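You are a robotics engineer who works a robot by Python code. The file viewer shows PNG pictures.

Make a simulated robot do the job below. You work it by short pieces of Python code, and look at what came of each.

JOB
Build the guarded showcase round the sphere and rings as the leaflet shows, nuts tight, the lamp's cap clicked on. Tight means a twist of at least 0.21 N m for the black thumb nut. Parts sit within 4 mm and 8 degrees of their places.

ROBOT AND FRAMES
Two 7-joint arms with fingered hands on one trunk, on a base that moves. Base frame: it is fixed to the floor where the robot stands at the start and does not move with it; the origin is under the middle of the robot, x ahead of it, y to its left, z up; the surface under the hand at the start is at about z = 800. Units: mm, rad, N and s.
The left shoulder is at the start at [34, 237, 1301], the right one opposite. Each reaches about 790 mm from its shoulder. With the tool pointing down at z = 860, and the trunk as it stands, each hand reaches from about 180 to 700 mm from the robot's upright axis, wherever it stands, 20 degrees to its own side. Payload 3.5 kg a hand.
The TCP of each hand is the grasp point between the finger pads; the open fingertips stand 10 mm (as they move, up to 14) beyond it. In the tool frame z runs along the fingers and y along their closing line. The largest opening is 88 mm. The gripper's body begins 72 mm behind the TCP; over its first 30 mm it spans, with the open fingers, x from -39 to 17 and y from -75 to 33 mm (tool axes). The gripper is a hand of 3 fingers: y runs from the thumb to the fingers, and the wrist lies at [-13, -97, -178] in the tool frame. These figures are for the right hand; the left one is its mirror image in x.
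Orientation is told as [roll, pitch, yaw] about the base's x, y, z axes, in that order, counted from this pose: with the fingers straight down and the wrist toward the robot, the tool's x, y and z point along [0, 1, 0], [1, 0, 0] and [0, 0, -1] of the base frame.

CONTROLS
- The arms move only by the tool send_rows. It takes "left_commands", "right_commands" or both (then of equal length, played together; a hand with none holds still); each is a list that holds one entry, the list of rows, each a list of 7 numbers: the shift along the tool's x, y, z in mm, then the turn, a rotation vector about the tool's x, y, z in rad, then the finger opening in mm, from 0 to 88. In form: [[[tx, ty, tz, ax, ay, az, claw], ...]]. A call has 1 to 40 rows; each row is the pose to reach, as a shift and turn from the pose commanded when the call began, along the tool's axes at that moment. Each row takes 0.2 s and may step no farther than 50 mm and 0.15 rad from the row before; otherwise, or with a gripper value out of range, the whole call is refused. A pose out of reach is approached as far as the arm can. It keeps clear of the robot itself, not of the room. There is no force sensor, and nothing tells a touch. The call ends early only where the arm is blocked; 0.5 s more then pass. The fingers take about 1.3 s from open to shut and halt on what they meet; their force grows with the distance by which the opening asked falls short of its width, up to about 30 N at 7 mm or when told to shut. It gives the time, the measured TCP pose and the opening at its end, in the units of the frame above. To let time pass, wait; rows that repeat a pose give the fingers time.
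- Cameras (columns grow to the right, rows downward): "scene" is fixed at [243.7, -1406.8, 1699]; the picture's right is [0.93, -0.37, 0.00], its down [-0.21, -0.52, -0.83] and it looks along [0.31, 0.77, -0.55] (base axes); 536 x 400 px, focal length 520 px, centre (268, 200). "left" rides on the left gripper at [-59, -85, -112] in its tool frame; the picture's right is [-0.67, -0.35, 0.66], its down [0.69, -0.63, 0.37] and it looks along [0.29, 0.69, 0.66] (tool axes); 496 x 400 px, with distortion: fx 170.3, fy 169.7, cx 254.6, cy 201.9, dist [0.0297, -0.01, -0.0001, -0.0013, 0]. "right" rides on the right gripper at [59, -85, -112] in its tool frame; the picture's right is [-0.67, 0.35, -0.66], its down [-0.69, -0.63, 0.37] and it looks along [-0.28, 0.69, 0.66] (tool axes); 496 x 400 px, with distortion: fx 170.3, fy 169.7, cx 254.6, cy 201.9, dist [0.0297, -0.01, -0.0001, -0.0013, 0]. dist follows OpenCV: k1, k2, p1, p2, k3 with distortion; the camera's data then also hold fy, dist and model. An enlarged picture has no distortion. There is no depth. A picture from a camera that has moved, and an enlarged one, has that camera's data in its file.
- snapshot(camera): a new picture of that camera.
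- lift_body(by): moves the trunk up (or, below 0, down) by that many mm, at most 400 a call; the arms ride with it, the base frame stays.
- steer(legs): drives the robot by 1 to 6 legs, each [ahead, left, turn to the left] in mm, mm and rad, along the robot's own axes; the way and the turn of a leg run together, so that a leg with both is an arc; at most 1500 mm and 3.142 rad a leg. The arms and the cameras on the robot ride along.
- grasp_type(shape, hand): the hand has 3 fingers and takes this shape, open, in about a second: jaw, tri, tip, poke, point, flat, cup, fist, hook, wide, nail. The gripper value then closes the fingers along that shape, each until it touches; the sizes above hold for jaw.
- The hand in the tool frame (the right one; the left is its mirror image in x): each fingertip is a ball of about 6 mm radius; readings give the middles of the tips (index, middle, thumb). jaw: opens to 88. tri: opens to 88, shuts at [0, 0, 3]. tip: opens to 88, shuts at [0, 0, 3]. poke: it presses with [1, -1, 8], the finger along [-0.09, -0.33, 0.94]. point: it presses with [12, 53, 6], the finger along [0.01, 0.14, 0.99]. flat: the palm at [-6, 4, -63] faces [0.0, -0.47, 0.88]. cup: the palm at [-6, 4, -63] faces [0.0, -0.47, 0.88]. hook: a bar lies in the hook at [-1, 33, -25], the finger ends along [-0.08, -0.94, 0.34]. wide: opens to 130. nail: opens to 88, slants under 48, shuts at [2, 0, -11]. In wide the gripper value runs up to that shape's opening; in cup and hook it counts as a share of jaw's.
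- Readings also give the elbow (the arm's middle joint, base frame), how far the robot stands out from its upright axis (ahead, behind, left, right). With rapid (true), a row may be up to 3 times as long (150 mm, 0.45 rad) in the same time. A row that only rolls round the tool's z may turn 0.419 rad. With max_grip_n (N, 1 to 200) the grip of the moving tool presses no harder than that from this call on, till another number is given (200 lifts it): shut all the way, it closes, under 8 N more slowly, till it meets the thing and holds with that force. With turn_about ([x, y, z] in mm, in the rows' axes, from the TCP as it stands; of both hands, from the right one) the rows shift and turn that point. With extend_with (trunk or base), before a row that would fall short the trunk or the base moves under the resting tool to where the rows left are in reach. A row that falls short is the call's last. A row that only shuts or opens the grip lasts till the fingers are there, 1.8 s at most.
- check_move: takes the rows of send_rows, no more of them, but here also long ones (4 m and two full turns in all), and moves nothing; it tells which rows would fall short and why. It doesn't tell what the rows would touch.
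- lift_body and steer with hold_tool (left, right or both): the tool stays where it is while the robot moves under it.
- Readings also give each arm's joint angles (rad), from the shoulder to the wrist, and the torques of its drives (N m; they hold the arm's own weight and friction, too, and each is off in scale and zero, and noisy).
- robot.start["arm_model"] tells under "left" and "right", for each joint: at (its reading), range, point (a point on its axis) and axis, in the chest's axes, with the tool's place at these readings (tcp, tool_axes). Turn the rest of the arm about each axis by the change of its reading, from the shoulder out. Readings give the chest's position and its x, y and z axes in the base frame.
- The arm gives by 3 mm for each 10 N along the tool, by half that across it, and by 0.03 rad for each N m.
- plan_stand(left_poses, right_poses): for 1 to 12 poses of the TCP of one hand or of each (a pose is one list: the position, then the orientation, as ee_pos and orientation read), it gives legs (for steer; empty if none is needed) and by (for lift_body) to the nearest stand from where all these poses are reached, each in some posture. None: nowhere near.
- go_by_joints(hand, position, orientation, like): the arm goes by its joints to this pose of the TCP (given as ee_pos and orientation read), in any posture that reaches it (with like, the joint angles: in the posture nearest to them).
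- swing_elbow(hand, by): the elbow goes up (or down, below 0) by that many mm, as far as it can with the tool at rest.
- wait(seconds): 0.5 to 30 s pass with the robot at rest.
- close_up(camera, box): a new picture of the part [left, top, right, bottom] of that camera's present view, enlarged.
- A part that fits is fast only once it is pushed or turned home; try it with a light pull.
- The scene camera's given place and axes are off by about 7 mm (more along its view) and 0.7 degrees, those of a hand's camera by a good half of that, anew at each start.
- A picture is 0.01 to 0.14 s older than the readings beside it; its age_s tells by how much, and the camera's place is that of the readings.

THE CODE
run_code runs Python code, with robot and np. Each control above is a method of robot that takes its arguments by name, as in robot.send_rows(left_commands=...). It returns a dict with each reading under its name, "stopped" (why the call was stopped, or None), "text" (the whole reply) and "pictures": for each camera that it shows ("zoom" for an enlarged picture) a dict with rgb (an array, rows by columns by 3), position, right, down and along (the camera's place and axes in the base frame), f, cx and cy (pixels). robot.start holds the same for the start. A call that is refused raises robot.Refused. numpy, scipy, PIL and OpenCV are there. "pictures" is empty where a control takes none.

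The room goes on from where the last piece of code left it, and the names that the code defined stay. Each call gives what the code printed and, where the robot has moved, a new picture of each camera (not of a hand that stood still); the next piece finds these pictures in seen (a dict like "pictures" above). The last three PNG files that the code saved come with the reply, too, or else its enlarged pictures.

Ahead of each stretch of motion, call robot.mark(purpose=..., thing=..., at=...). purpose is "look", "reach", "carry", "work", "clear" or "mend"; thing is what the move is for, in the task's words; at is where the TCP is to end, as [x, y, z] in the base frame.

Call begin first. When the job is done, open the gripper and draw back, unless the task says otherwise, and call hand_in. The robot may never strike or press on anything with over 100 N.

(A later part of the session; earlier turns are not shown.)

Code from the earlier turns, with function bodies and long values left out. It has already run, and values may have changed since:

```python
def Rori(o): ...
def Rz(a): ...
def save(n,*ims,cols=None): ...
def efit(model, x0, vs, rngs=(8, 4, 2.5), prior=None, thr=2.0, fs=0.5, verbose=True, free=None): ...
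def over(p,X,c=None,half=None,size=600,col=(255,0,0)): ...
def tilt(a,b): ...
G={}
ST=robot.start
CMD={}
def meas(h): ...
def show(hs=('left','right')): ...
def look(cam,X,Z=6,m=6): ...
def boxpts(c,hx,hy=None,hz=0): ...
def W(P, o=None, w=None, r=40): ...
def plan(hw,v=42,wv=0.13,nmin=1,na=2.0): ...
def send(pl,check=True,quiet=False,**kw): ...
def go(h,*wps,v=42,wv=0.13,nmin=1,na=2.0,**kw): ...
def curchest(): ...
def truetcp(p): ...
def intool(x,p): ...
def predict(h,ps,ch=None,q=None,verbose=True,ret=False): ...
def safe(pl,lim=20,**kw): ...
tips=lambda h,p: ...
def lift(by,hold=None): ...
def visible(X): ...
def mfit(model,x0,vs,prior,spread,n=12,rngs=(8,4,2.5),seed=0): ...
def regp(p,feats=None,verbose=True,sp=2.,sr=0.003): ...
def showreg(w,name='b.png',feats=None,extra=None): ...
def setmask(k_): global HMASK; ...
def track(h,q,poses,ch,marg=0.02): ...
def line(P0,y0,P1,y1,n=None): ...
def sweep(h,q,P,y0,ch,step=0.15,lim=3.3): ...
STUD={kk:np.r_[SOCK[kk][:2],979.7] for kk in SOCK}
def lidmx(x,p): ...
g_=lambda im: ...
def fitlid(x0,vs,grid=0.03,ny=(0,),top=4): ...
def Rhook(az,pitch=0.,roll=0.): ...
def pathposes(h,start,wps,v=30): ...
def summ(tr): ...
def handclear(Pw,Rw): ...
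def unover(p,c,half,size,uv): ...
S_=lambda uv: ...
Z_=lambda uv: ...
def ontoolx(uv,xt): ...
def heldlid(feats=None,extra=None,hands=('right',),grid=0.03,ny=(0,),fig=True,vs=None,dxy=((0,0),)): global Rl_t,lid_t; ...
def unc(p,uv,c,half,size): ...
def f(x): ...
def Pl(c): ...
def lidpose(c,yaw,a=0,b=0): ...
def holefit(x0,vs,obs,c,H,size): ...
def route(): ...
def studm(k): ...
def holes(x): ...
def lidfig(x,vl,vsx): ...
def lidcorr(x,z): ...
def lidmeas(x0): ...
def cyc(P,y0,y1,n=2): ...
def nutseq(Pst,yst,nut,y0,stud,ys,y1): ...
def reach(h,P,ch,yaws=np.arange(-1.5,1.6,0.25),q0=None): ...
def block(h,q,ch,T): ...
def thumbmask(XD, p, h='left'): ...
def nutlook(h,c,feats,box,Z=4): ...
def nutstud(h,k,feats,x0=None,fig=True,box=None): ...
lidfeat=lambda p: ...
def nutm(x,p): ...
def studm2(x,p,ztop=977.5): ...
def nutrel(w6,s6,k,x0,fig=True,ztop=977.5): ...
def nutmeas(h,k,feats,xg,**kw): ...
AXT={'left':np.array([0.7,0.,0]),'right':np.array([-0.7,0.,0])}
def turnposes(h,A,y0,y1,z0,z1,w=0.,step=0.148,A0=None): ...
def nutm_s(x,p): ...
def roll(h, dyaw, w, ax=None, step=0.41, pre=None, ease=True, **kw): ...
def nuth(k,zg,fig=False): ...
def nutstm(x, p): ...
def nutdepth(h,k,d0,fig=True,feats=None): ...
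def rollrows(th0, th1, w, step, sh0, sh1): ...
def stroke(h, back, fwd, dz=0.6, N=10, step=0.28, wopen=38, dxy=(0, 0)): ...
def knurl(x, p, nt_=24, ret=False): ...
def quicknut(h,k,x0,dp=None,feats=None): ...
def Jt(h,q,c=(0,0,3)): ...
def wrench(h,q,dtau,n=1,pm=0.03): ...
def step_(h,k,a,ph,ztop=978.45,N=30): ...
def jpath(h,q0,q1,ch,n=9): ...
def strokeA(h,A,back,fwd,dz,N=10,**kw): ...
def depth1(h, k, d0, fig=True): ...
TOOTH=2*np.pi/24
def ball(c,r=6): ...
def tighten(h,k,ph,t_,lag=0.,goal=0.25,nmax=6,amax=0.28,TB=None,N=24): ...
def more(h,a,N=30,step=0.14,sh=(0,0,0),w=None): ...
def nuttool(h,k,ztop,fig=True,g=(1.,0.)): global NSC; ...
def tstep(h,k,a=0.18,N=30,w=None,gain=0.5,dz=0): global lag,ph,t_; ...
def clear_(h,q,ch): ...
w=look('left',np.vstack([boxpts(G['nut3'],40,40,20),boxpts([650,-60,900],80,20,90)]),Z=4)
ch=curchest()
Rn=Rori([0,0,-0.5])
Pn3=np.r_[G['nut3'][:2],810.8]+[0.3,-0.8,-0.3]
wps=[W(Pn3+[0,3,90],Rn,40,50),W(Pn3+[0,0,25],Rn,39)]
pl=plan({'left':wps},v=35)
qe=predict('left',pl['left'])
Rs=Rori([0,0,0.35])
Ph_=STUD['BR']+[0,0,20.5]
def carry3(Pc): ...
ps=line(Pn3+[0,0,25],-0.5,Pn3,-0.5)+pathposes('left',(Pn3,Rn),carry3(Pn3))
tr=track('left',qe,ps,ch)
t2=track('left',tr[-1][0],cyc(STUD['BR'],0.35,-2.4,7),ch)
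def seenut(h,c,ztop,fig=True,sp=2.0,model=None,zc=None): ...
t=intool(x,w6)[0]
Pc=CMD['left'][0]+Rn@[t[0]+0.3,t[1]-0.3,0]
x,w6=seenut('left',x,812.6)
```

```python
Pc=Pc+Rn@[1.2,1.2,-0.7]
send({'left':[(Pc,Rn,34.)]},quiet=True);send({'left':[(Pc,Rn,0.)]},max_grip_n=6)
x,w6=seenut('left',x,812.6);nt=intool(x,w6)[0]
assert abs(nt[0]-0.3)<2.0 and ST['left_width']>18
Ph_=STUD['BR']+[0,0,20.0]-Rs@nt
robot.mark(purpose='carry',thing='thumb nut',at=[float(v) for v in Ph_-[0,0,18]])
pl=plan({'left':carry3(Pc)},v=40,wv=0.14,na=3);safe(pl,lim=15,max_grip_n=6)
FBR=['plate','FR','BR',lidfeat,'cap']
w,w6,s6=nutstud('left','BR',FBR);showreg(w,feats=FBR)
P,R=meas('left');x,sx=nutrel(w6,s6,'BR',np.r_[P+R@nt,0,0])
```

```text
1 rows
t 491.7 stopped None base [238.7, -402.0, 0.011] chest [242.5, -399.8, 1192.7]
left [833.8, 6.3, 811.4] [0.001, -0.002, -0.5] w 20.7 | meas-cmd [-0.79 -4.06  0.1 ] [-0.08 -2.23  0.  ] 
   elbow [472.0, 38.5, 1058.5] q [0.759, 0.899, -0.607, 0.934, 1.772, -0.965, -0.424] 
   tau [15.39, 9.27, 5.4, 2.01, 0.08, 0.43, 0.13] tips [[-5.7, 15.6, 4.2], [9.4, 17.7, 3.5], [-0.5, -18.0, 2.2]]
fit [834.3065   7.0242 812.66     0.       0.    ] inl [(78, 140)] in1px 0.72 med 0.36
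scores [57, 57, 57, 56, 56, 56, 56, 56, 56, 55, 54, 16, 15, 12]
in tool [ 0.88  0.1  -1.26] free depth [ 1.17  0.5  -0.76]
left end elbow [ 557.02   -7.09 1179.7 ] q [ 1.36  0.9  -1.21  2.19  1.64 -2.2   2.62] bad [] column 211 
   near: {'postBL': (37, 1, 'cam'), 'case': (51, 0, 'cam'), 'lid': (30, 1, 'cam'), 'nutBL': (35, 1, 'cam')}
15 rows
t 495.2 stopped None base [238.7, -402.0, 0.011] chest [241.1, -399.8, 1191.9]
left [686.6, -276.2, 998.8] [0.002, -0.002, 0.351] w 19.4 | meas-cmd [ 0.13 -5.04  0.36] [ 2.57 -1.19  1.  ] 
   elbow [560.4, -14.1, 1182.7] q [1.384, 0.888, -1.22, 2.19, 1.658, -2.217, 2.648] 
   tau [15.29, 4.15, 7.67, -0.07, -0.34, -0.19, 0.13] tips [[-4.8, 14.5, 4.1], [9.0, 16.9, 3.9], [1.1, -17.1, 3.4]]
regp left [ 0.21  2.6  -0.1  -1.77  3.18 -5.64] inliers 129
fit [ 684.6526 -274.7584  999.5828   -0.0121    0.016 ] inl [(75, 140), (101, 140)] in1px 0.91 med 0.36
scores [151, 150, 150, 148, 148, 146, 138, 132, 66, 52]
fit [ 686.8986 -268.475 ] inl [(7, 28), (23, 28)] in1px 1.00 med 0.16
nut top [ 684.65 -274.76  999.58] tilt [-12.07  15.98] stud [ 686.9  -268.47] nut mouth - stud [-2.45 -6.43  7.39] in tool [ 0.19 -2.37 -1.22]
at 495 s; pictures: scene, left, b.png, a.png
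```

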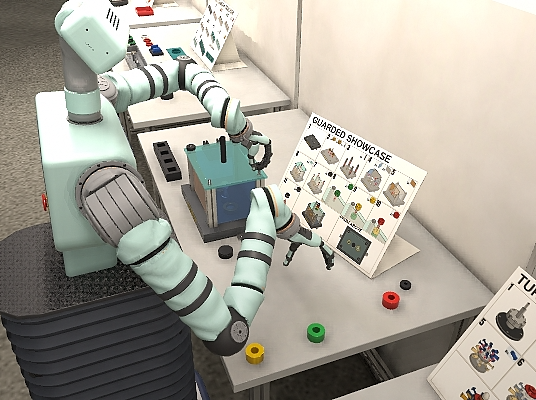

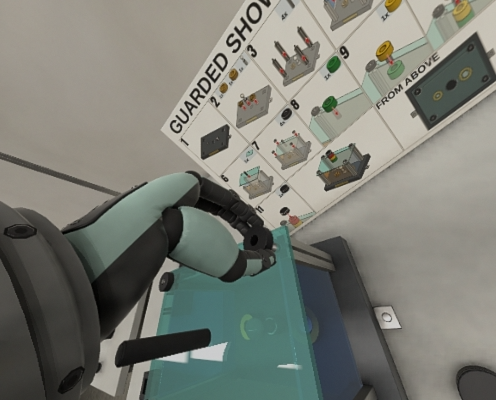

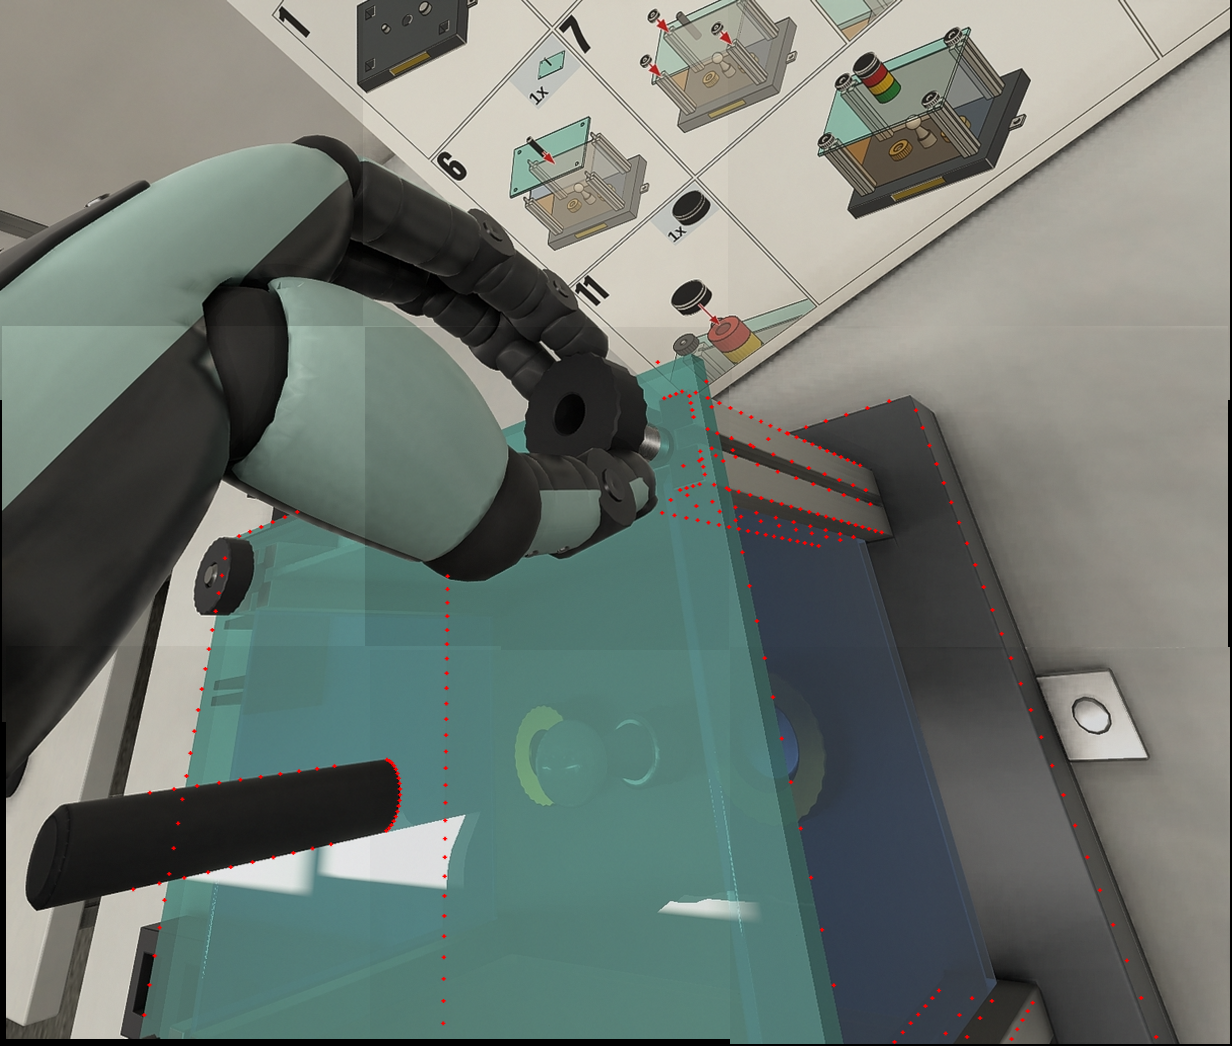

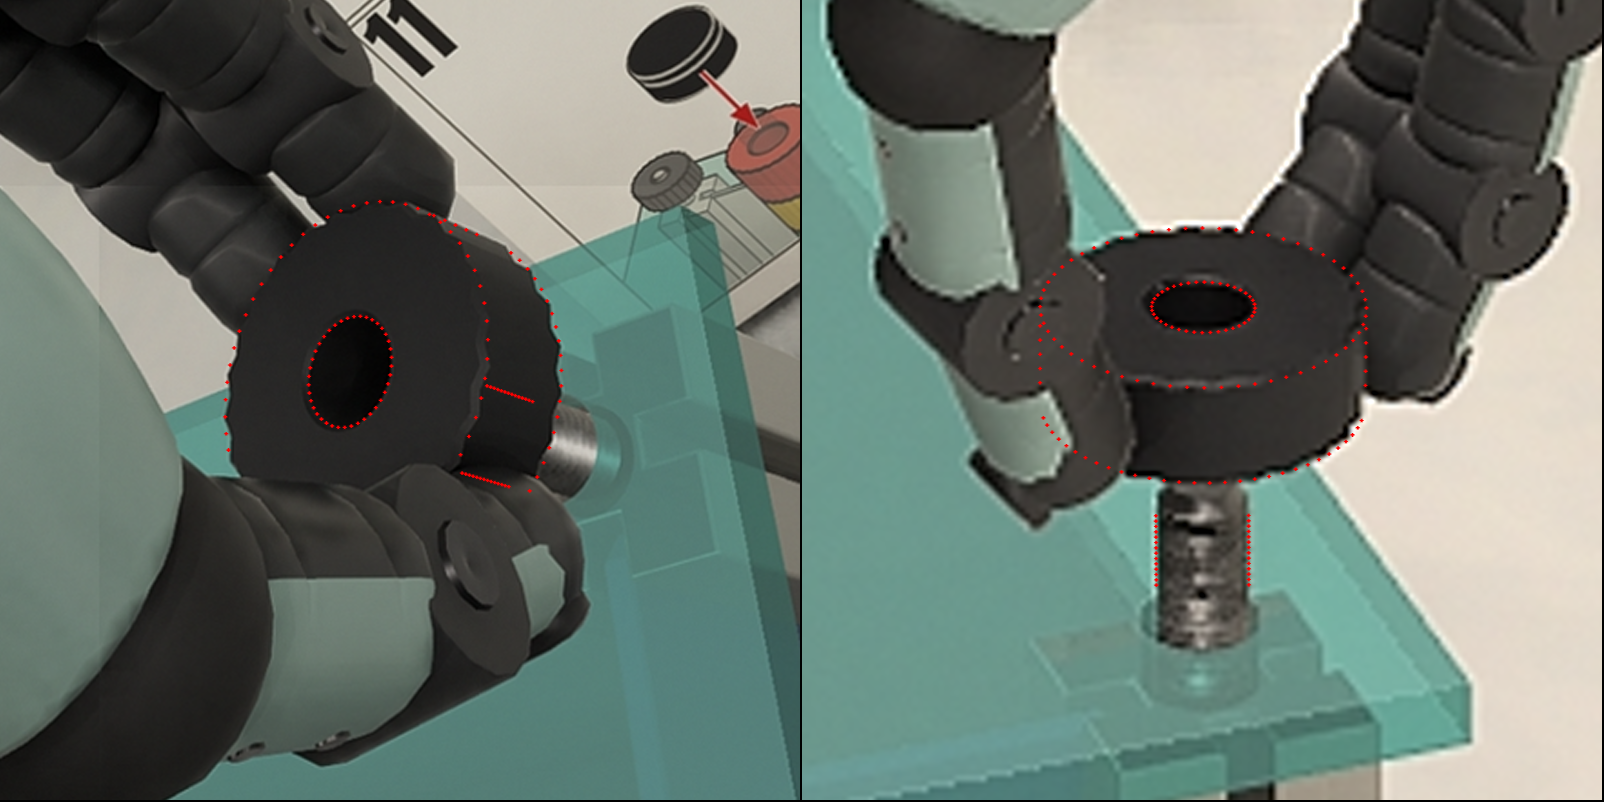

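```python
Pm0=meas('left')[0];Pc=CMD['left'][0]+[1.8,4.3,-6.0]
go('left',W(Pc,Rs,0),v=6,max_grip_n=6)
w,w6,s6=nutstud('left','BR',FBR)
x,sx=nutrel(w6,s6,'BR',x+np.r_[1.8,4.3,-6,0,0],ztop=973);print('vs nominal',x[:3]-12.5*tilt(x[3],x[4])[:,2]-STUD['BR'])
```

```text
3 rows
t 496.0 stopped None base [238.7, -402.0, 0.011] chest [241.2, -399.9, 1191.9]
left [688.9, -270.2, 992.7] [0.002, 0.0, 0.351] w 19.4 | meas-cmd [ 0.63 -3.34  0.26] [1.88 0.69 1.  ] 
   elbow [553.8, -6.4, 1178.0] q [1.358, 0.902, -1.215, 2.192, 1.627, -2.199, 2.62] 
   tau [14.91, 3.86, 7.43, 0.29, -0.32, -0.31, 0.15] tips [[-4.8, 14.5, 4.1], [9.0, 15.9, 3.9], [-0.2, -18.2, 2.7]]
regp left [-0.02  0.82 -0.79 -1.83  2.9  -9.33] inliers 114
fit [ 686.0084 -269.9683  994.6393   -0.0179    0.0077] inl [(75, 140), (105, 140)] in1px 0.89 med 0.27
scores [153, 152, 152, 151, 149, 149, 148, 147, 146, 44]
fit [ 685.915  -271.3562] inl [(17, 28), (28, 28)] in1px 0.84 med 0.28
nut top [ 686.01 -269.97  994.64] tilt [-17.94   7.68] stud [ 685.92 -271.36] nut mouth - stud [-0.    1.16  2.44] in tool [ 1.3  -3.1  -3.05]
vs nominal [-0.35  0.1   2.44]
at 496 s; pictures: scene, left, a.png
```

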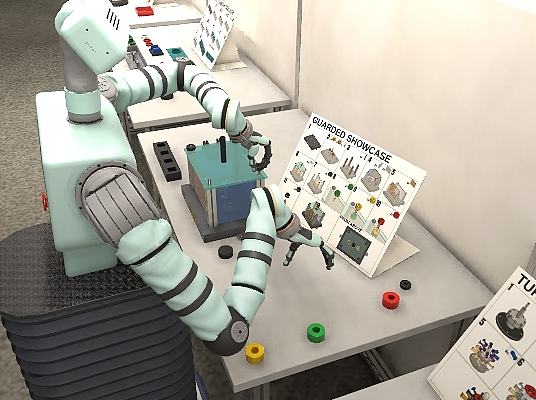

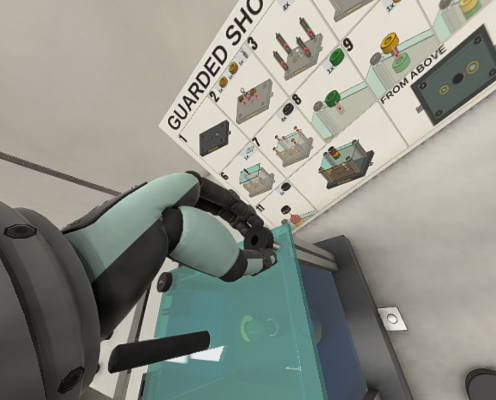

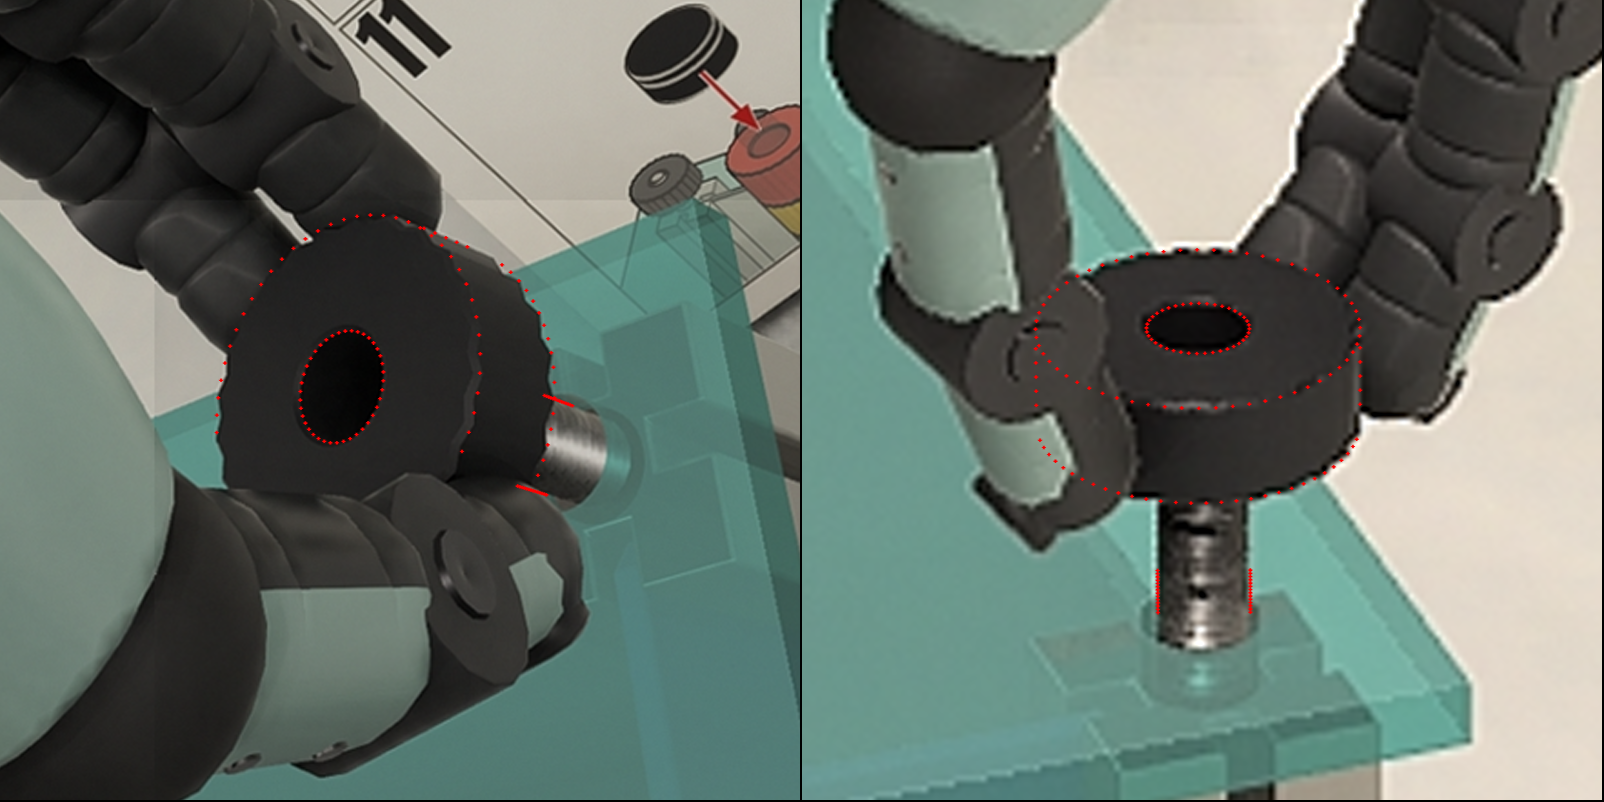

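```python
P0=CMD['left'][0];d=np.array([0.1,-0.6,0])
send({'left':[(P0+d+[0,0,-z],Rs,0.) for z in(1.5,3.5,6,9,11.6)]},max_grip_n=6)
y,w6,s6=nutdepth('left','BR',2.6,feats=FBR)
```

```text
5 rows
t 497.3 stopped None base [238.7, -402.0, 0.011] chest [241.2, -399.7, 1191.9]
left [687.7, -272.7, 980.7] [0.002, 0.0, 0.351] w 19.4 | meas-cmd [-0.67 -5.24 -0.14] [1.88 0.69 1.  ] 
   elbow [556.0, -9.2, 1172.0] q [1.335, 0.885, -1.229, 2.182, 1.588, -2.189, 2.62] 
   tau [15.77, 3.16, 7.78, 0.85, -0.26, -0.18, 0.2] tips [[-4.8, 14.5, 4.1], [9.0, 15.9, 3.9], [-0.2, -18.2, 2.7]]
regp left [-0.1   1.75 -1.43 -2.87  1.17 -8.59] inliers 118
fit [ 686.4103 -270.8927  982.2074    0.0035   -0.0015] inl [(74, 140), (109, 140)] in1px 0.83 med 0.30
scores [146, 145, 145, 144, 144, 144, 143, 142]
depth 2.4600084529550337 [(58, np.float64(1.7)), (53, np.float64(2.14)), (65, np.float64(2.46)), (65, np.float64(2.47)), (64, np.float64(2.5))] nut [ 686.41 -270.89  982.21] [ 3.51 -1.47] in tool [ 1.44 -1.39 -3.25]
at 497 s; pictures: scene, left, a.png
```

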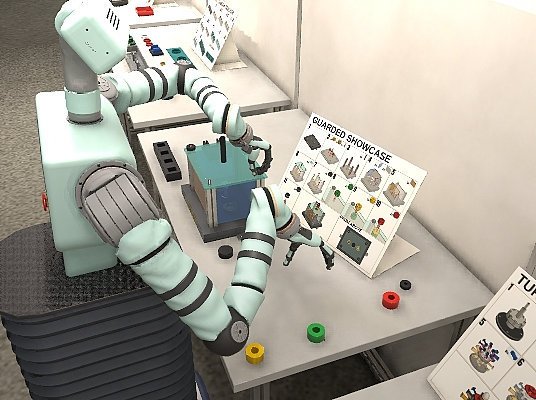

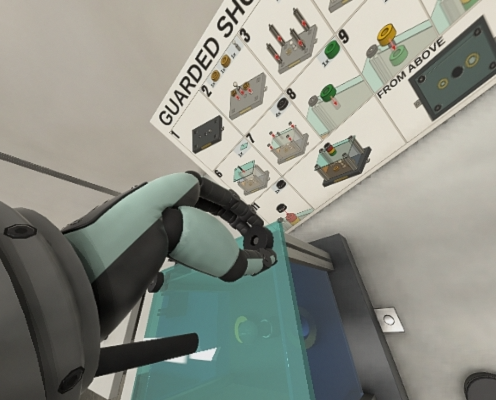

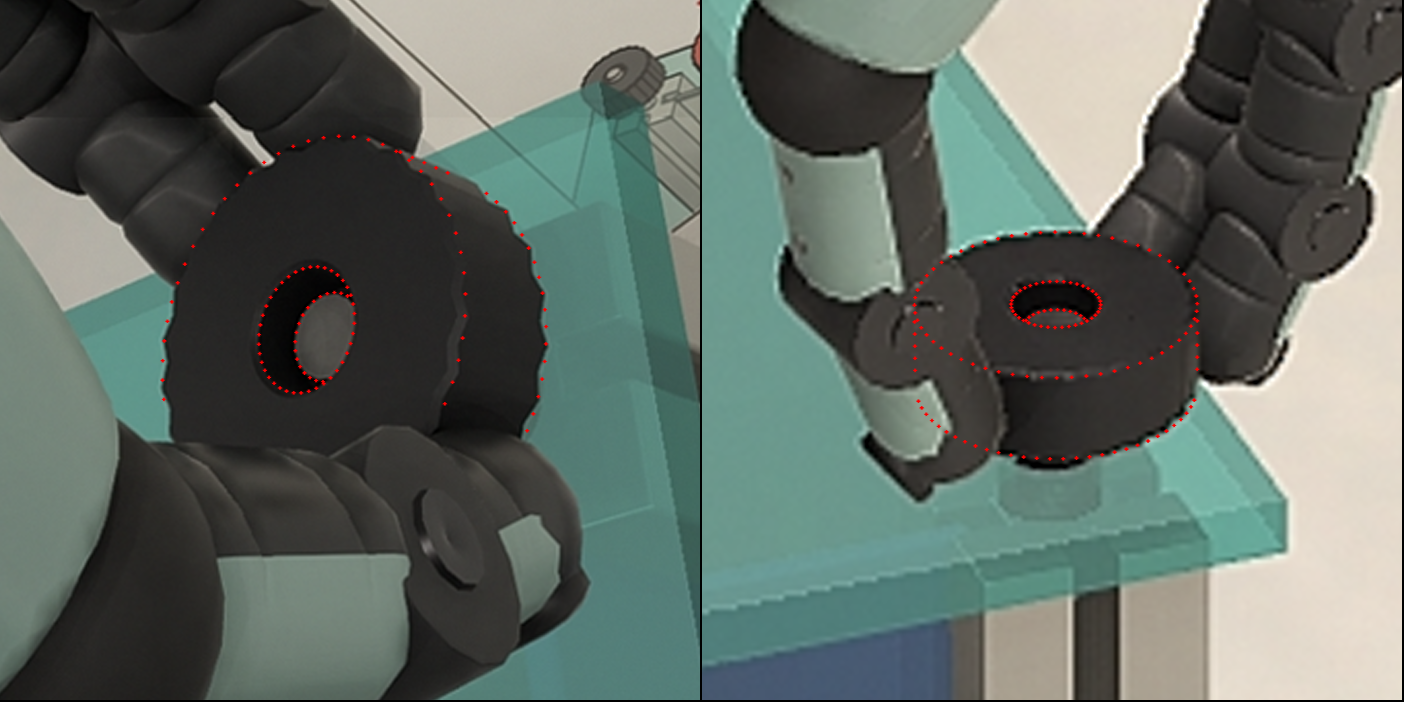

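```python
robot.mark(purpose='work',thing='thumb nut',at=[686.3,-270.3,977.5])
AXT['left']=np.array([1.4,-0.6,0]);P0=CMD['left'][0];print('axis',P0+Rs@AXT['left'])
send({'left':[(P0+[0,0,-0.8],Rs,0.)]},max_grip_n=8,quiet=True)
roll('left',-2.75,0,step=0.28);show(('left',))
d,t_,ph=depth1('left','BR',1.9)
AXT['left']=np.array([0.3,0.3,0]);A=np.array([686.9,-266.4])
if 1.5<d<2.2:
    for i in range(2):
        strokeA('left',A,2.75,2.75,0.42);d,t_,ph=depth1('left','BR',d-0.55)
```

```text
axis [ 687.33 -266.35  980.84]
t 500.3 stopped None base [238.7, -402.0, 0.011] chest [242.8, -399.3, 1191.0]
left [684.1, -268.8, 980.0] [0.005, -0.004, -2.401] w 20.8 | meas-cmd [-1.84 -3.08 -0.04] [-6.39 -0.42 -0.99] 
   elbow [554.2, -16.3, 1140.4] q [1.232, 0.824, -0.976, 1.503, 2.656, -1.981, -0.841] 
   tau [18.07, 3.1, 7.11, 0.54, 0.19, 0.66, 0.06] tips [[-5.3, 14.7, 2.7], [9.1, 15.6, 2.8], [-1.0, -18.9, 2.1]]
nut in tool [ 4.8   0.16 -1.54] score 45 knurl [ -0.07   0.18 331.  ] tip radii [17.7 16.  19.9]
   depth 1.86 [(48, 1.19), (50, 1.43), (52, 1.86), (53, 1.86), (50, 1.9)]
t 507.1 stopped None base [238.7, -401.9, 0.011] chest [242.6, -399.4, 1191.0]
left [686.0, -269.3, 979.2] [0.002, 0.004, -2.397] w 19.5 | meas-cmd [-0.92 -3.32 -0.42] [ 1.23 -4.3   3.  ] 
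   elbow [553.7, -15.4, 1143.3] q [1.237, 0.826, -0.988, 1.497, 2.649, -1.97, -0.852] 
   tau [19.17, 3.2, 8.34, 0.96, 0.3, 1.11, 0.07] tips [[-4.8, 14.1, 3.3], [9.1, 15.6, 2.8], [-0.3, -17.8, 2.8]]
nut in tool [ 2.85 -2.24 -1.46] score 42 knurl [ -0.12   0.16 342.  ] tip radii [18.  18.9 15.9]
   depth 1.32 [(59, 1.21), (59, 1.21), (61, 1.32), (58, 1.4), (59, 1.42)]
t 514.1 stopped None base [238.7, -402.0, 0.011] chest [242.8, -399.9, 1190.7]
left [687.1, -269.2, 979.0] [0.002, 0.004, -2.397] w 20.2 | meas-cmd [ 0.18 -3.22 -0.2 ] [ 1.23 -4.3   3.  ] 
   elbow [553.6, -14.0, 1145.4] q [1.25, 0.829, -1.007, 1.494, 2.653, -1.955, -0.867] 
   tau [18.83, 4.47, 8.32, 0.36, 0.24, 0.6, 0.11] tips [[-5.2, 15.5, 3.6], [10.5, 15.7, 2.8], [-1.2, -17.4, 2.9]]
nut in tool [ 3.28  0.34 -1.3 ] score 42 knurl [  0.08   0.17 319.  ] tip radii [17.4 17.  18.3]
   depth 0.83 [(50, 0.73), (51, 0.71), (51, 0.77), (50, 0.86), (53, 0.83)]
at 514 s; pictures: scene, left, a.png
```

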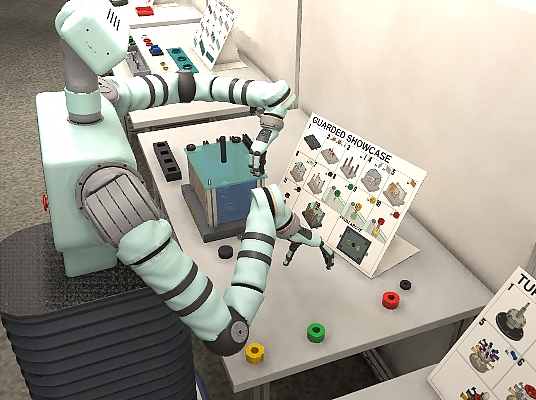

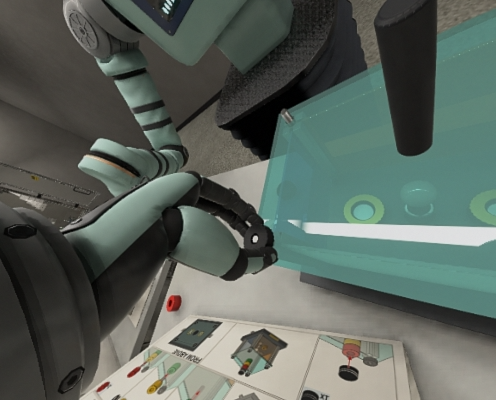

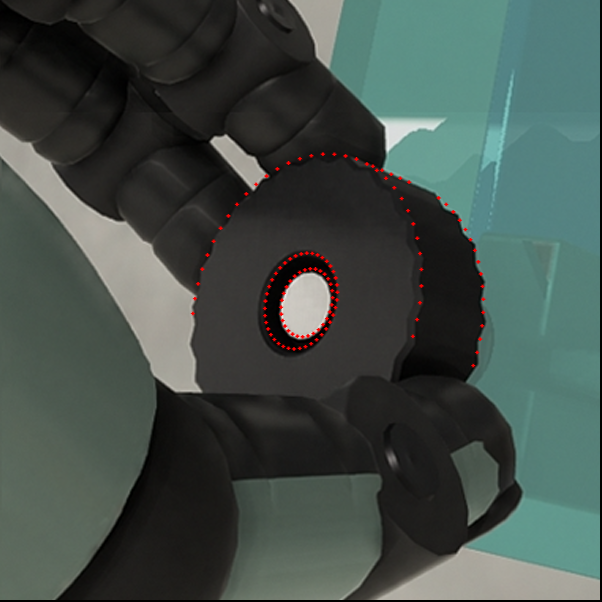

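```python
AXT['left']=np.array([-0.7,0.0,0])
for i in range(4):
    strokeA('left',A,2.75,2.75,0.47,N=10 if i<3 else 13);d,t_,ph=depth1('left','BR',max(d-0.55,-1.35))
```

```text
t 520.7 stopped None base [238.7, -401.9, 0.011] chest [242.5, -399.6, 1192.0]
left [686.4, -270.3, 979.2] [-0.001, -0.003, -2.397] w 18.4 | meas-cmd [-0.97 -3.38  0.47] [-1.29  2.89  3.  ] 
   elbow [555.0, -15.3, 1149.2] q [1.26, 0.833, -1.028, 1.494, 2.66, -1.939, -0.878] 
   tau [18.36, 3.32, 7.17, 1.15, 0.24, 0.89, 0.02] tips [[-5.1, 14.7, 3.8], [9.1, 14.8, 3.2], [-1.1, -17.6, 3.1]]
nut in tool [ 1.51 -0.77 -1.16] score 50 knurl [  0.08   0.2  349.  ] tip radii [16.8 17.3 17. ]
   depth 0.28 [(62, 0.06), (61, 0.07), (60, 0.29), (63, 0.28), (53, 1.29)]
t 527.7 stopped None base [238.7, -402.0, 0.011] chest [242.8, -399.7, 1191.9]
left [686.5, -270.7, 978.2] [0.002, -0.007, -2.4] w 20.7 | meas-cmd [-0.87 -3.78 -0.06] [-6.2   3.81  0.01] 
   elbow [554.9, -13.3, 1148.0] q [1.272, 0.838, -1.051, 1.489, 2.67, -1.922, -0.901] 
   tau [19.25, 3.88, 8.32, 1.06, 0.51, 0.94, 0.13] tips [[-6.3, 16.8, 2.7], [9.1, 14.8, 3.2], [-0.7, -16.5, 2.7]]
nut in tool [ 1.42  0.44 -1.17] score 45 knurl [  0.06   0.2  366.  ] tip radii [18.1 16.3 17.1]
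   depth -0.39 [(70, -0.46), (74, -0.39), (71, -0.43), (72, -0.42), (66, -0.33)]
t 534.3 stopped None base [238.7, -402.0, 0.011] chest [242.1, -399.7, 1192.3]
left [688.0, -270.8, 977.5] [0.006, 0.0, -2.401] w 19.7 | meas-cmd [ 0.63 -3.88 -0.29] [-4.43 -4.05 -1.  ] 
   elbow [560.0, -13.3, 1154.2] q [1.279, 0.843, -1.068, 1.491, 2.663, -1.902, -0.915] 
   tau [18.09, 2.72, 7.34, 0.57, 0.22, 0.78, 0.07] tips [[-6.5, 16.2, 3.0], [9.1, 14.8, 3.2], [-1.0, -18.2, 2.9]]
nut in tool [-0.39  0.21 -1.02] score 36 knurl [  0.05   0.19 404.  ] tip radii [17.1 17.4 18.4]
   depth -0.92 [(49, -1.11), (49, -1.1), (48, -0.89), (50, -0.92), (49, -0.9)]
t 541.4 stopped None base [238.7, -401.9, 0.011] chest [243.1, -399.5, 1192.5]
left [686.8, -270.1, 976.3] [0.003, 0.003, -2.396] w 20.2 | meas-cmd [-0.57 -3.18 -1.02] [-0.18 -4.24  4.  ] 
   elbow [556.2, -11.8, 1152.8] q [1.281, 0.845, -1.073, 1.492, 2.66, -1.895, -0.913] 
   tau [19.74, 3.46, 8.65, 0.44, 0.45, 0.81, 0.05] tips [[-6.5, 16.2, 3.0], [9.1, 14.8, 3.2], [-1.8, -17.2, 1.9]]
nut in tool [ 2.    0.64 -1.23] score 47 knurl [  0.04   0.17 343.  ] tip radii [17.7 15.8 18.2]
   depth -1.55 [(55, -1.55), (55, -1.47), (55, -1.46), (54, -1.46), (54, -1.41)]
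at 541 s; pictures: scene, a.png
```

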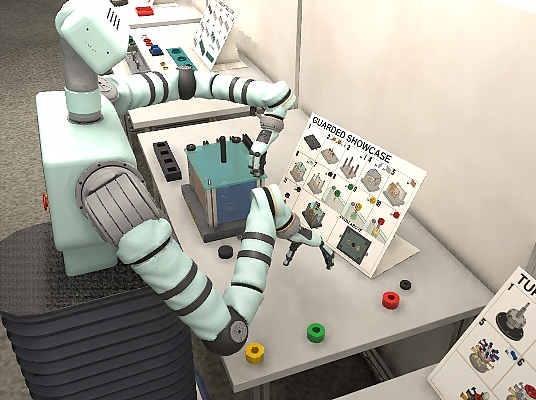

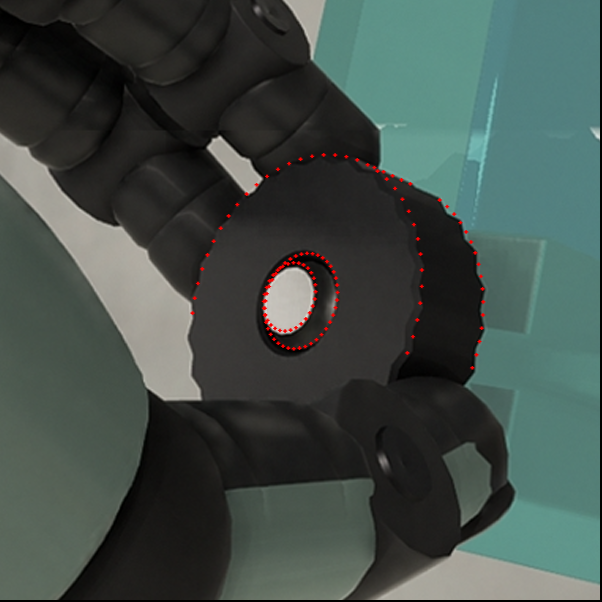

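```python
AXT['left']=np.array([-0.5,0.0,0]);strokeA('left',A,1.9,0,0.0);TB=np.array(ST['left_joint torques'])
t_,ph,xq,wq=nuttool('left','BR',978.3,fig=False);P0,R0,_=CMD['left']
e=t_[:2]-[-0.3,0.3]
if np.abs(e).max()>1.0: P0=P0+R0@np.r_[0.8*e,0];send({'left':[(P0,R0,35.)]},quiet=True)
send({'left':[(P0,R0,0.)]},max_grip_n=18)
t_,ph,xq,wq=nuttool('left','BR',978.3,fig=False);lag=0.;PICS=[over(wq,np.zeros((1,3))+xq[:3],c=meas('left')[0],half=200,size=480)]
if tstep('left','BR',a=0.42,N=18,gain=0.4): tstep('left','BR',a=0.18,N=19,gain=0.4)
```

```text
t 544.0 stopped None base [238.7, -402.0, 0.011] chest [242.4, -400.6, 1191.2]
left [688.3, -270.8, 976.2] [-0.002, 0.002, -0.504] w 38.0 | meas-cmd [ 1.16 -4.84 -1.12] [-0.79  2.72 -4.  ] 
   elbow [504.6, 55.1, 1176.9] q [1.21, 1.138, -1.155, 2.208, 1.29, -1.285, 1.311] 
   tau [13.32, 4.97, 7.72, 0.24, -0.28, 0.17, 0.16] tips [[-5.0, 25.5, 2.4], [9.1, 25.6, 3.4], [0.1, -26.4, 2.1]]
nut in tool [ 0.32 -0.47 -1.2 ] score 59 knurl [  0.05   0.22 560.  ] tip radii [26.5 27.5 25.9]
1 rows
t 545.4 stopped None base [238.7, -402.0, 0.011] chest [242.0, -400.6, 1191.2]
left [688.2, -270.9, 976.1] [0.001, 0.002, -0.497] w 20.3 | meas-cmd [ 1.06 -4.94 -1.22] [1.83 1.28 3.  ] 
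   elbow [504.6, 55.1, 1176.9] q [1.21, 1.136, -1.155, 2.208, 1.288, -1.292, 1.319] 
   tau [14.19, 4.88, 7.86, 0.04, -0.3, 0.04, 0.07] tips [[-5.3, 15.1, 3.6], [10.2, 15.5, 3.0], [-1.2, -17.7, 1.3]]
nut in tool [ 0.08 -0.5  -1.22] score 50 knurl [  0.05   0.19 377.  ] tip radii [16.5 18.9 17.3]
yaw -0.917 defl 3 w 18.6 tau [14.46, 4.91, 8.54, -0.71, -0.41, 0.16, 0.09] tips [[-6.0, 12.7, 3.0], [10.1, 13.9, 2.2], [-1.0, -16.3, 2.0]] None
nut in tool [ 1.59  0.66 -1.18] score 37 knurl [ -0.05   0.19 355.  ] tip radii [14.2 15.7 17.2]
   step 0.42 nut 0.361 lag 0.059 wrench [ 1.1   0.12 -1.64  0.   -0.    0.05]
at 546 s; pictures: scene, left, a.png
```

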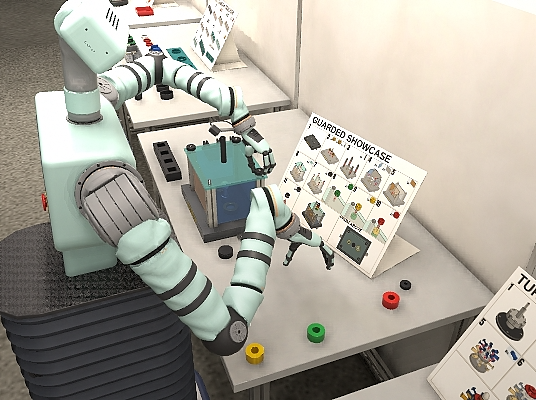

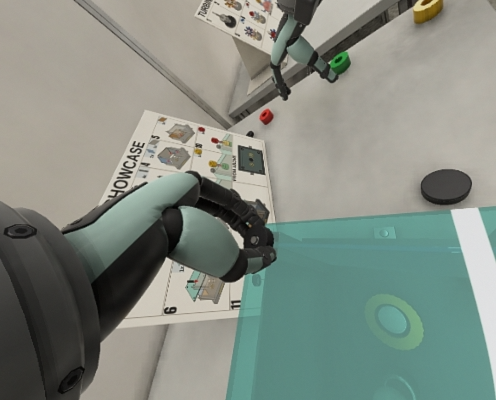

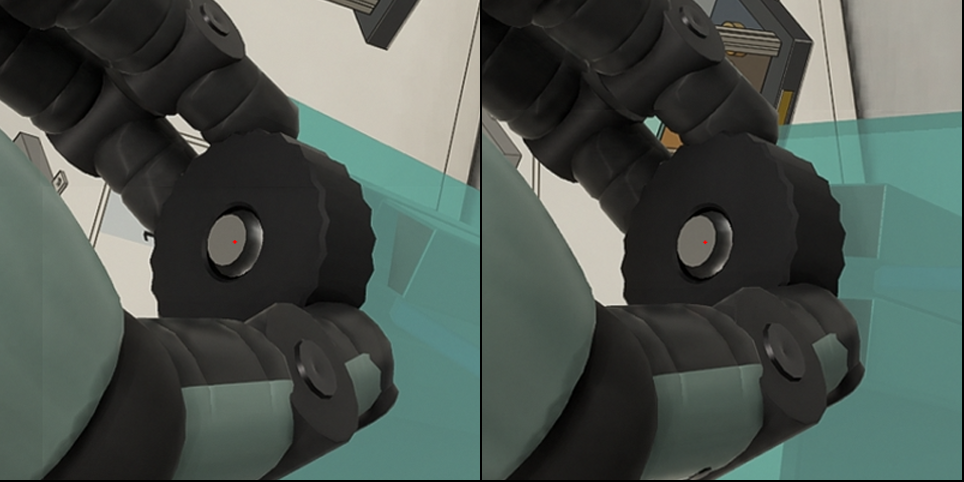

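```python
def tstep(h,k,a=0.18,N=30,w=None,gain=0.5,dz=0):
    global ph,t_,lag,RM,TW,DN
    e=t_[0]-AXT[h][0];more(h,a,N=N,sh=(gain*e if abs(e)>0.7 else 0,0,dz),w=w);t_,p1,xq,wq=nuttool(h,k,978.3,fig=False)
    dl=((p1-ph)+a+0.045)%TOOTH-0.045;lag+=dl;ph=p1;P,R=meas(h);DN=a-dl
    PICS.append(over(wq,np.zeros((1,3))+xq[:3],c=P,half=200,size=480));save('a.png',*PICS[-4:])
    wr=wrench(h,ST[h+'_joint angles'],np.array(ST[h+'_joint torques'])-TB)[0];TW=wr[5]
    tp=np.array(ST[h+'_fingertips']);RM=np.linalg.norm(tp[:,:2]-t_[:2],axis=1)@[0.25,0.25,0.5]
    print('   step %.2f nut %.3f lag %.3f r %.1f'%(a,a-dl,lag,RM),'wrench',wr)
    return NSC[0]>30 and abs(t_[0]-AXT[h][0])<2.8 and RM>15.3
for i in range(3):
    if not tstep('left','BR',a=0.18,N=18,gain=0.6) or DN<0.06: break
```

```text
yaw -1.096 defl 4 w 17.2 tau [14.98, 4.8, 8.79, -1.2, -0.6, 0.16, -0.05] tips [[-6.0, 12.7, 3.0], [9.1, 13.0, 3.1], [-3.5, -16.2, 2.1]] None
nut in tool [ 1.76  0.45 -1.22] score 35 knurl [  0.07   0.14 291.  ] tip radii [14.5 14.5 17.5]
   step 0.18 nut 0.145 lag 0.094 r 16.0 wrench [ 2.43  0.5  -1.81  0.   -0.    0.18]
yaw -1.28 defl -0 w 17.1 tau [16.09, 5.91, 8.94, -1.37, -0.6, 0.33, -0.11] tips [[-6.0, 12.7, 3.0], [9.1, 13.0, 3.1], [-3.5, -16.2, 2.1]] None
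nut in tool [-0.02 -0.63 -1.2 ] score 35 knurl [ -0.07   0.21 332.  ] tip radii [14.6 16.4 15.9]
   step 0.18 nut 0.139 lag 0.135 r 15.7 wrench [ 3.09 -0.28 -3.65 -0.   -0.01  0.23]
yaw -1.457 defl 3 w 16.4 tau [17.66, 6.1, 10.32, -1.24, -0.54, 0.83, -0.09] tips [[-6.0, 12.7, 3.0], [9.1, 13.0, 3.1], [-2.0, -16.1, 2.1]] None
nut in tool [ 0.56  0.6  -1.13] score 41 knurl [  0.02   0.18 359.  ] tip radii [13.8 15.1 16.9]
   step 0.18 nut 0.172 lag 0.143 r 15.7 wrench [ 4.5   0.4  -6.58 -0.   -0.    0.19]
at 549 s; pictures: scene, left, a.png
```

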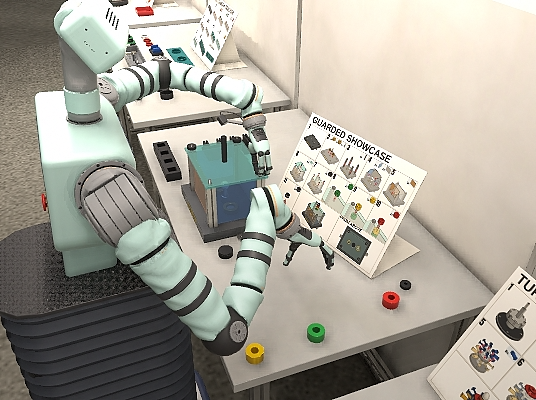

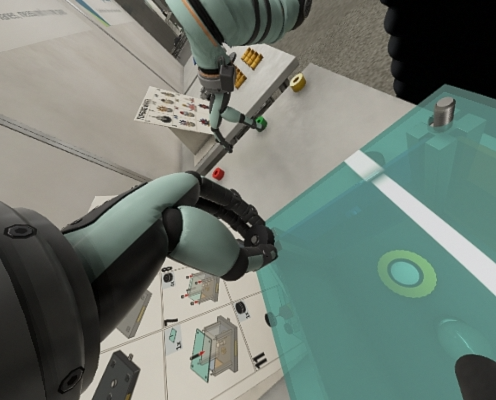

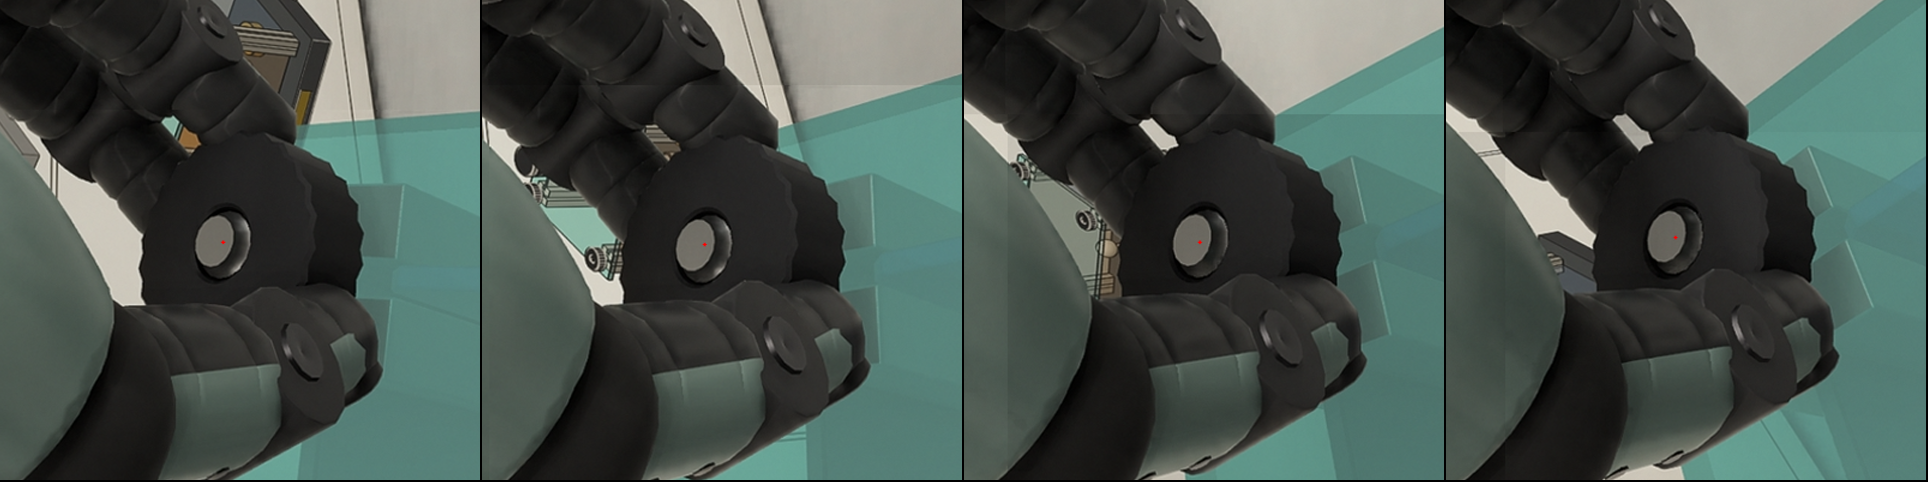

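```python
AXT['left']=np.array([0.5,0.0,0])
for N in (19,20,21):
    if not tstep('left','BR',a=0.17,N=N,gain=0.3) or DN<0.06 or TW>0.36: break
```

```text
yaw -1.627 defl 3 w 16.9 tau [17.16, 6.33, 10.38, -1.68, -0.66, 0.68, -0.16] tips [[-4.7, 12.9, 3.0], [9.2, 13.9, 3.3], [-2.3, -14.8, 1.7]] None
nut in tool [ 3.57  0.46 -1.  ] score 31 knurl [ -0.12   0.17 271.  ] tip radii [14.9 14.6 16.3]
   step 0.17 nut 0.138 lag 0.175 r 15.6 wrench [ 5.46 -1.02 -6.12 -0.   -0.    0.22]
at 550 s; pictures: scene, left, a.png
```

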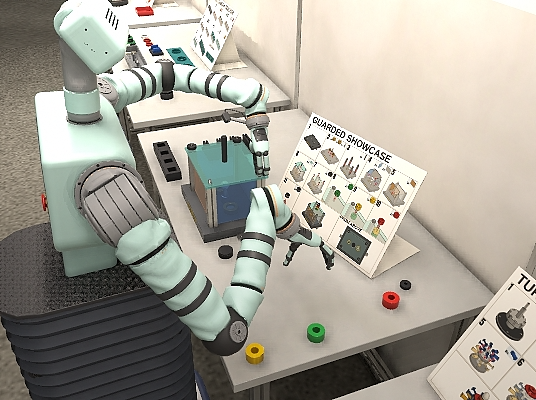

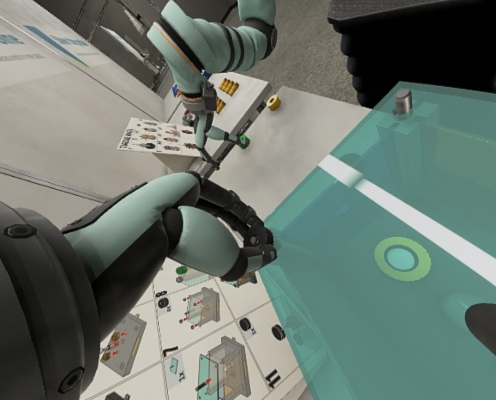

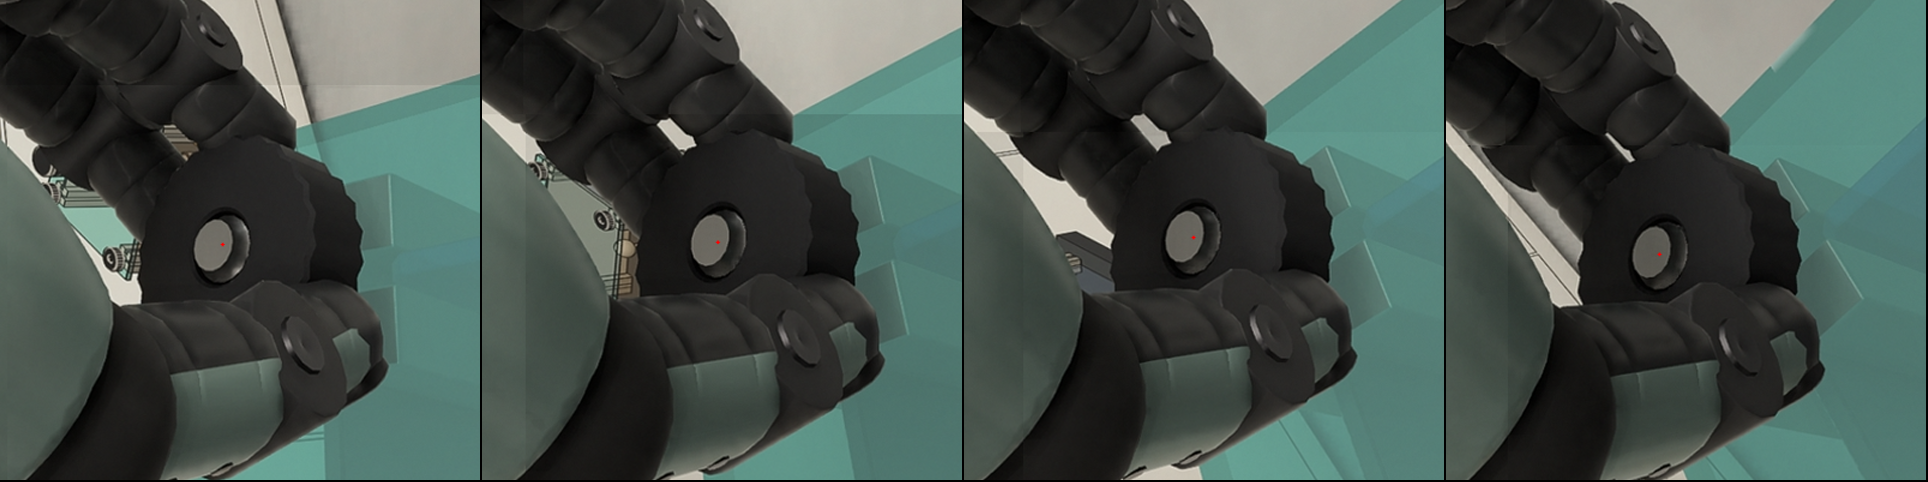

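```python
TL=np.array(ST['left_joint torques']);qL_=ST['left_joint angles'];P0,R0,_=CMD['left'];print('axis',P0+R0@AXT['left'])
send({'left':[(P0,R0,38.)]},quiet=True);T1=np.array(ST['left_joint torques']);print(wrench('left',qL_,TL-T1)[0]);TB=T1
t_,p1,xq,wq=nuttool('left','BR',978.3);print(ph,p1);ph=p1
```

```text
axis [ 690.1  -264.91  977.32]
[ 5.83 -0.91 -2.31 -0.   -0.    0.19]
nut in tool [-0.3   1.04 -1.05] score 59 knurl [ -0.11   0.16 615.  ] tip radii [24.4 25.3 27.2]
-0.11698953233766889 -0.10947900419485816
at 551 s; pictures: scene, left, a.png
```

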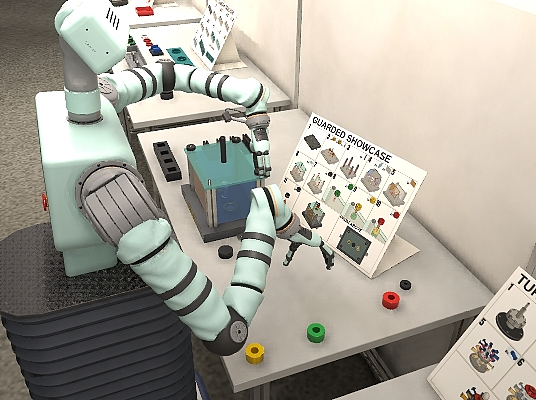

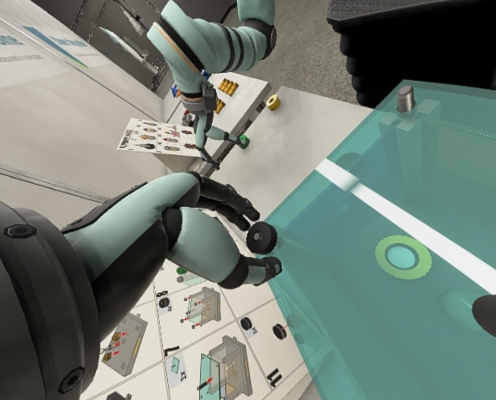

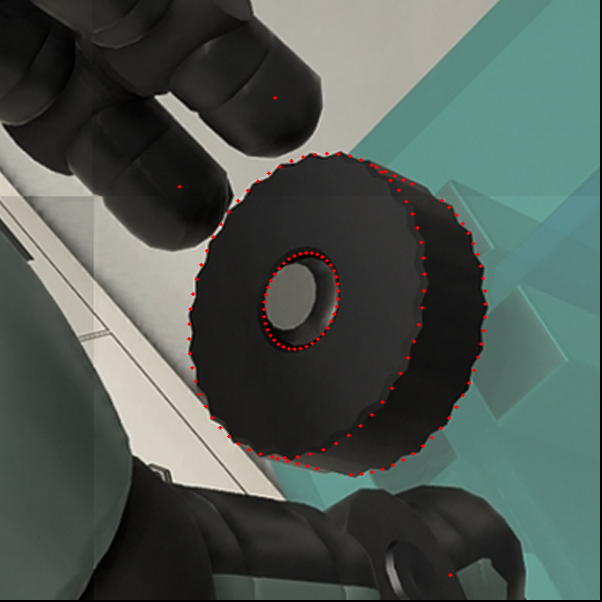

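```python
AXT['left']=np.array([-0.3,0.3,0])
send({'left':[(P0,R0,0.)]},max_grip_n=20,quiet=True)
t_,ph,xq,wq=nuttool('left','BR',978.3,fig=False);lag=0.;PICS=[over(wq,np.zeros((1,3))+xq[:3],c=meas('left')[0],half=200,size=480)]
for N in (20,21,23):
    if not tstep('left','BR',a=0.17,N=N,gain=0.4) or TW>0.36: break
```

```text
nut in tool [-0.17  0.49 -1.12] score 46 knurl [ -0.11   0.19 399.  ] tip radii [16.8 17.1 18.4]
yaw -1.796 defl 4 w 17.8 tau [16.24, 5.25, 7.56, -0.14, 0.01, -0.02, 0.05] tips [[-4.6, 17.3, 4.3], [8.3, 12.4, 3.6], [-3.0, -17.1, 2.2]] None
nut in tool [-3.29  1.28 -1.22] score 52 knurl [  0.13   0.15 400.  ] tip radii [16.1 16.1 18.4]
   step 0.17 nut 0.023 lag 0.147 r 17.2 wrench [-1.02 -1.31  0.3  -0.   -0.    0.18]
at 554 s; pictures: scene, left, a.png
```

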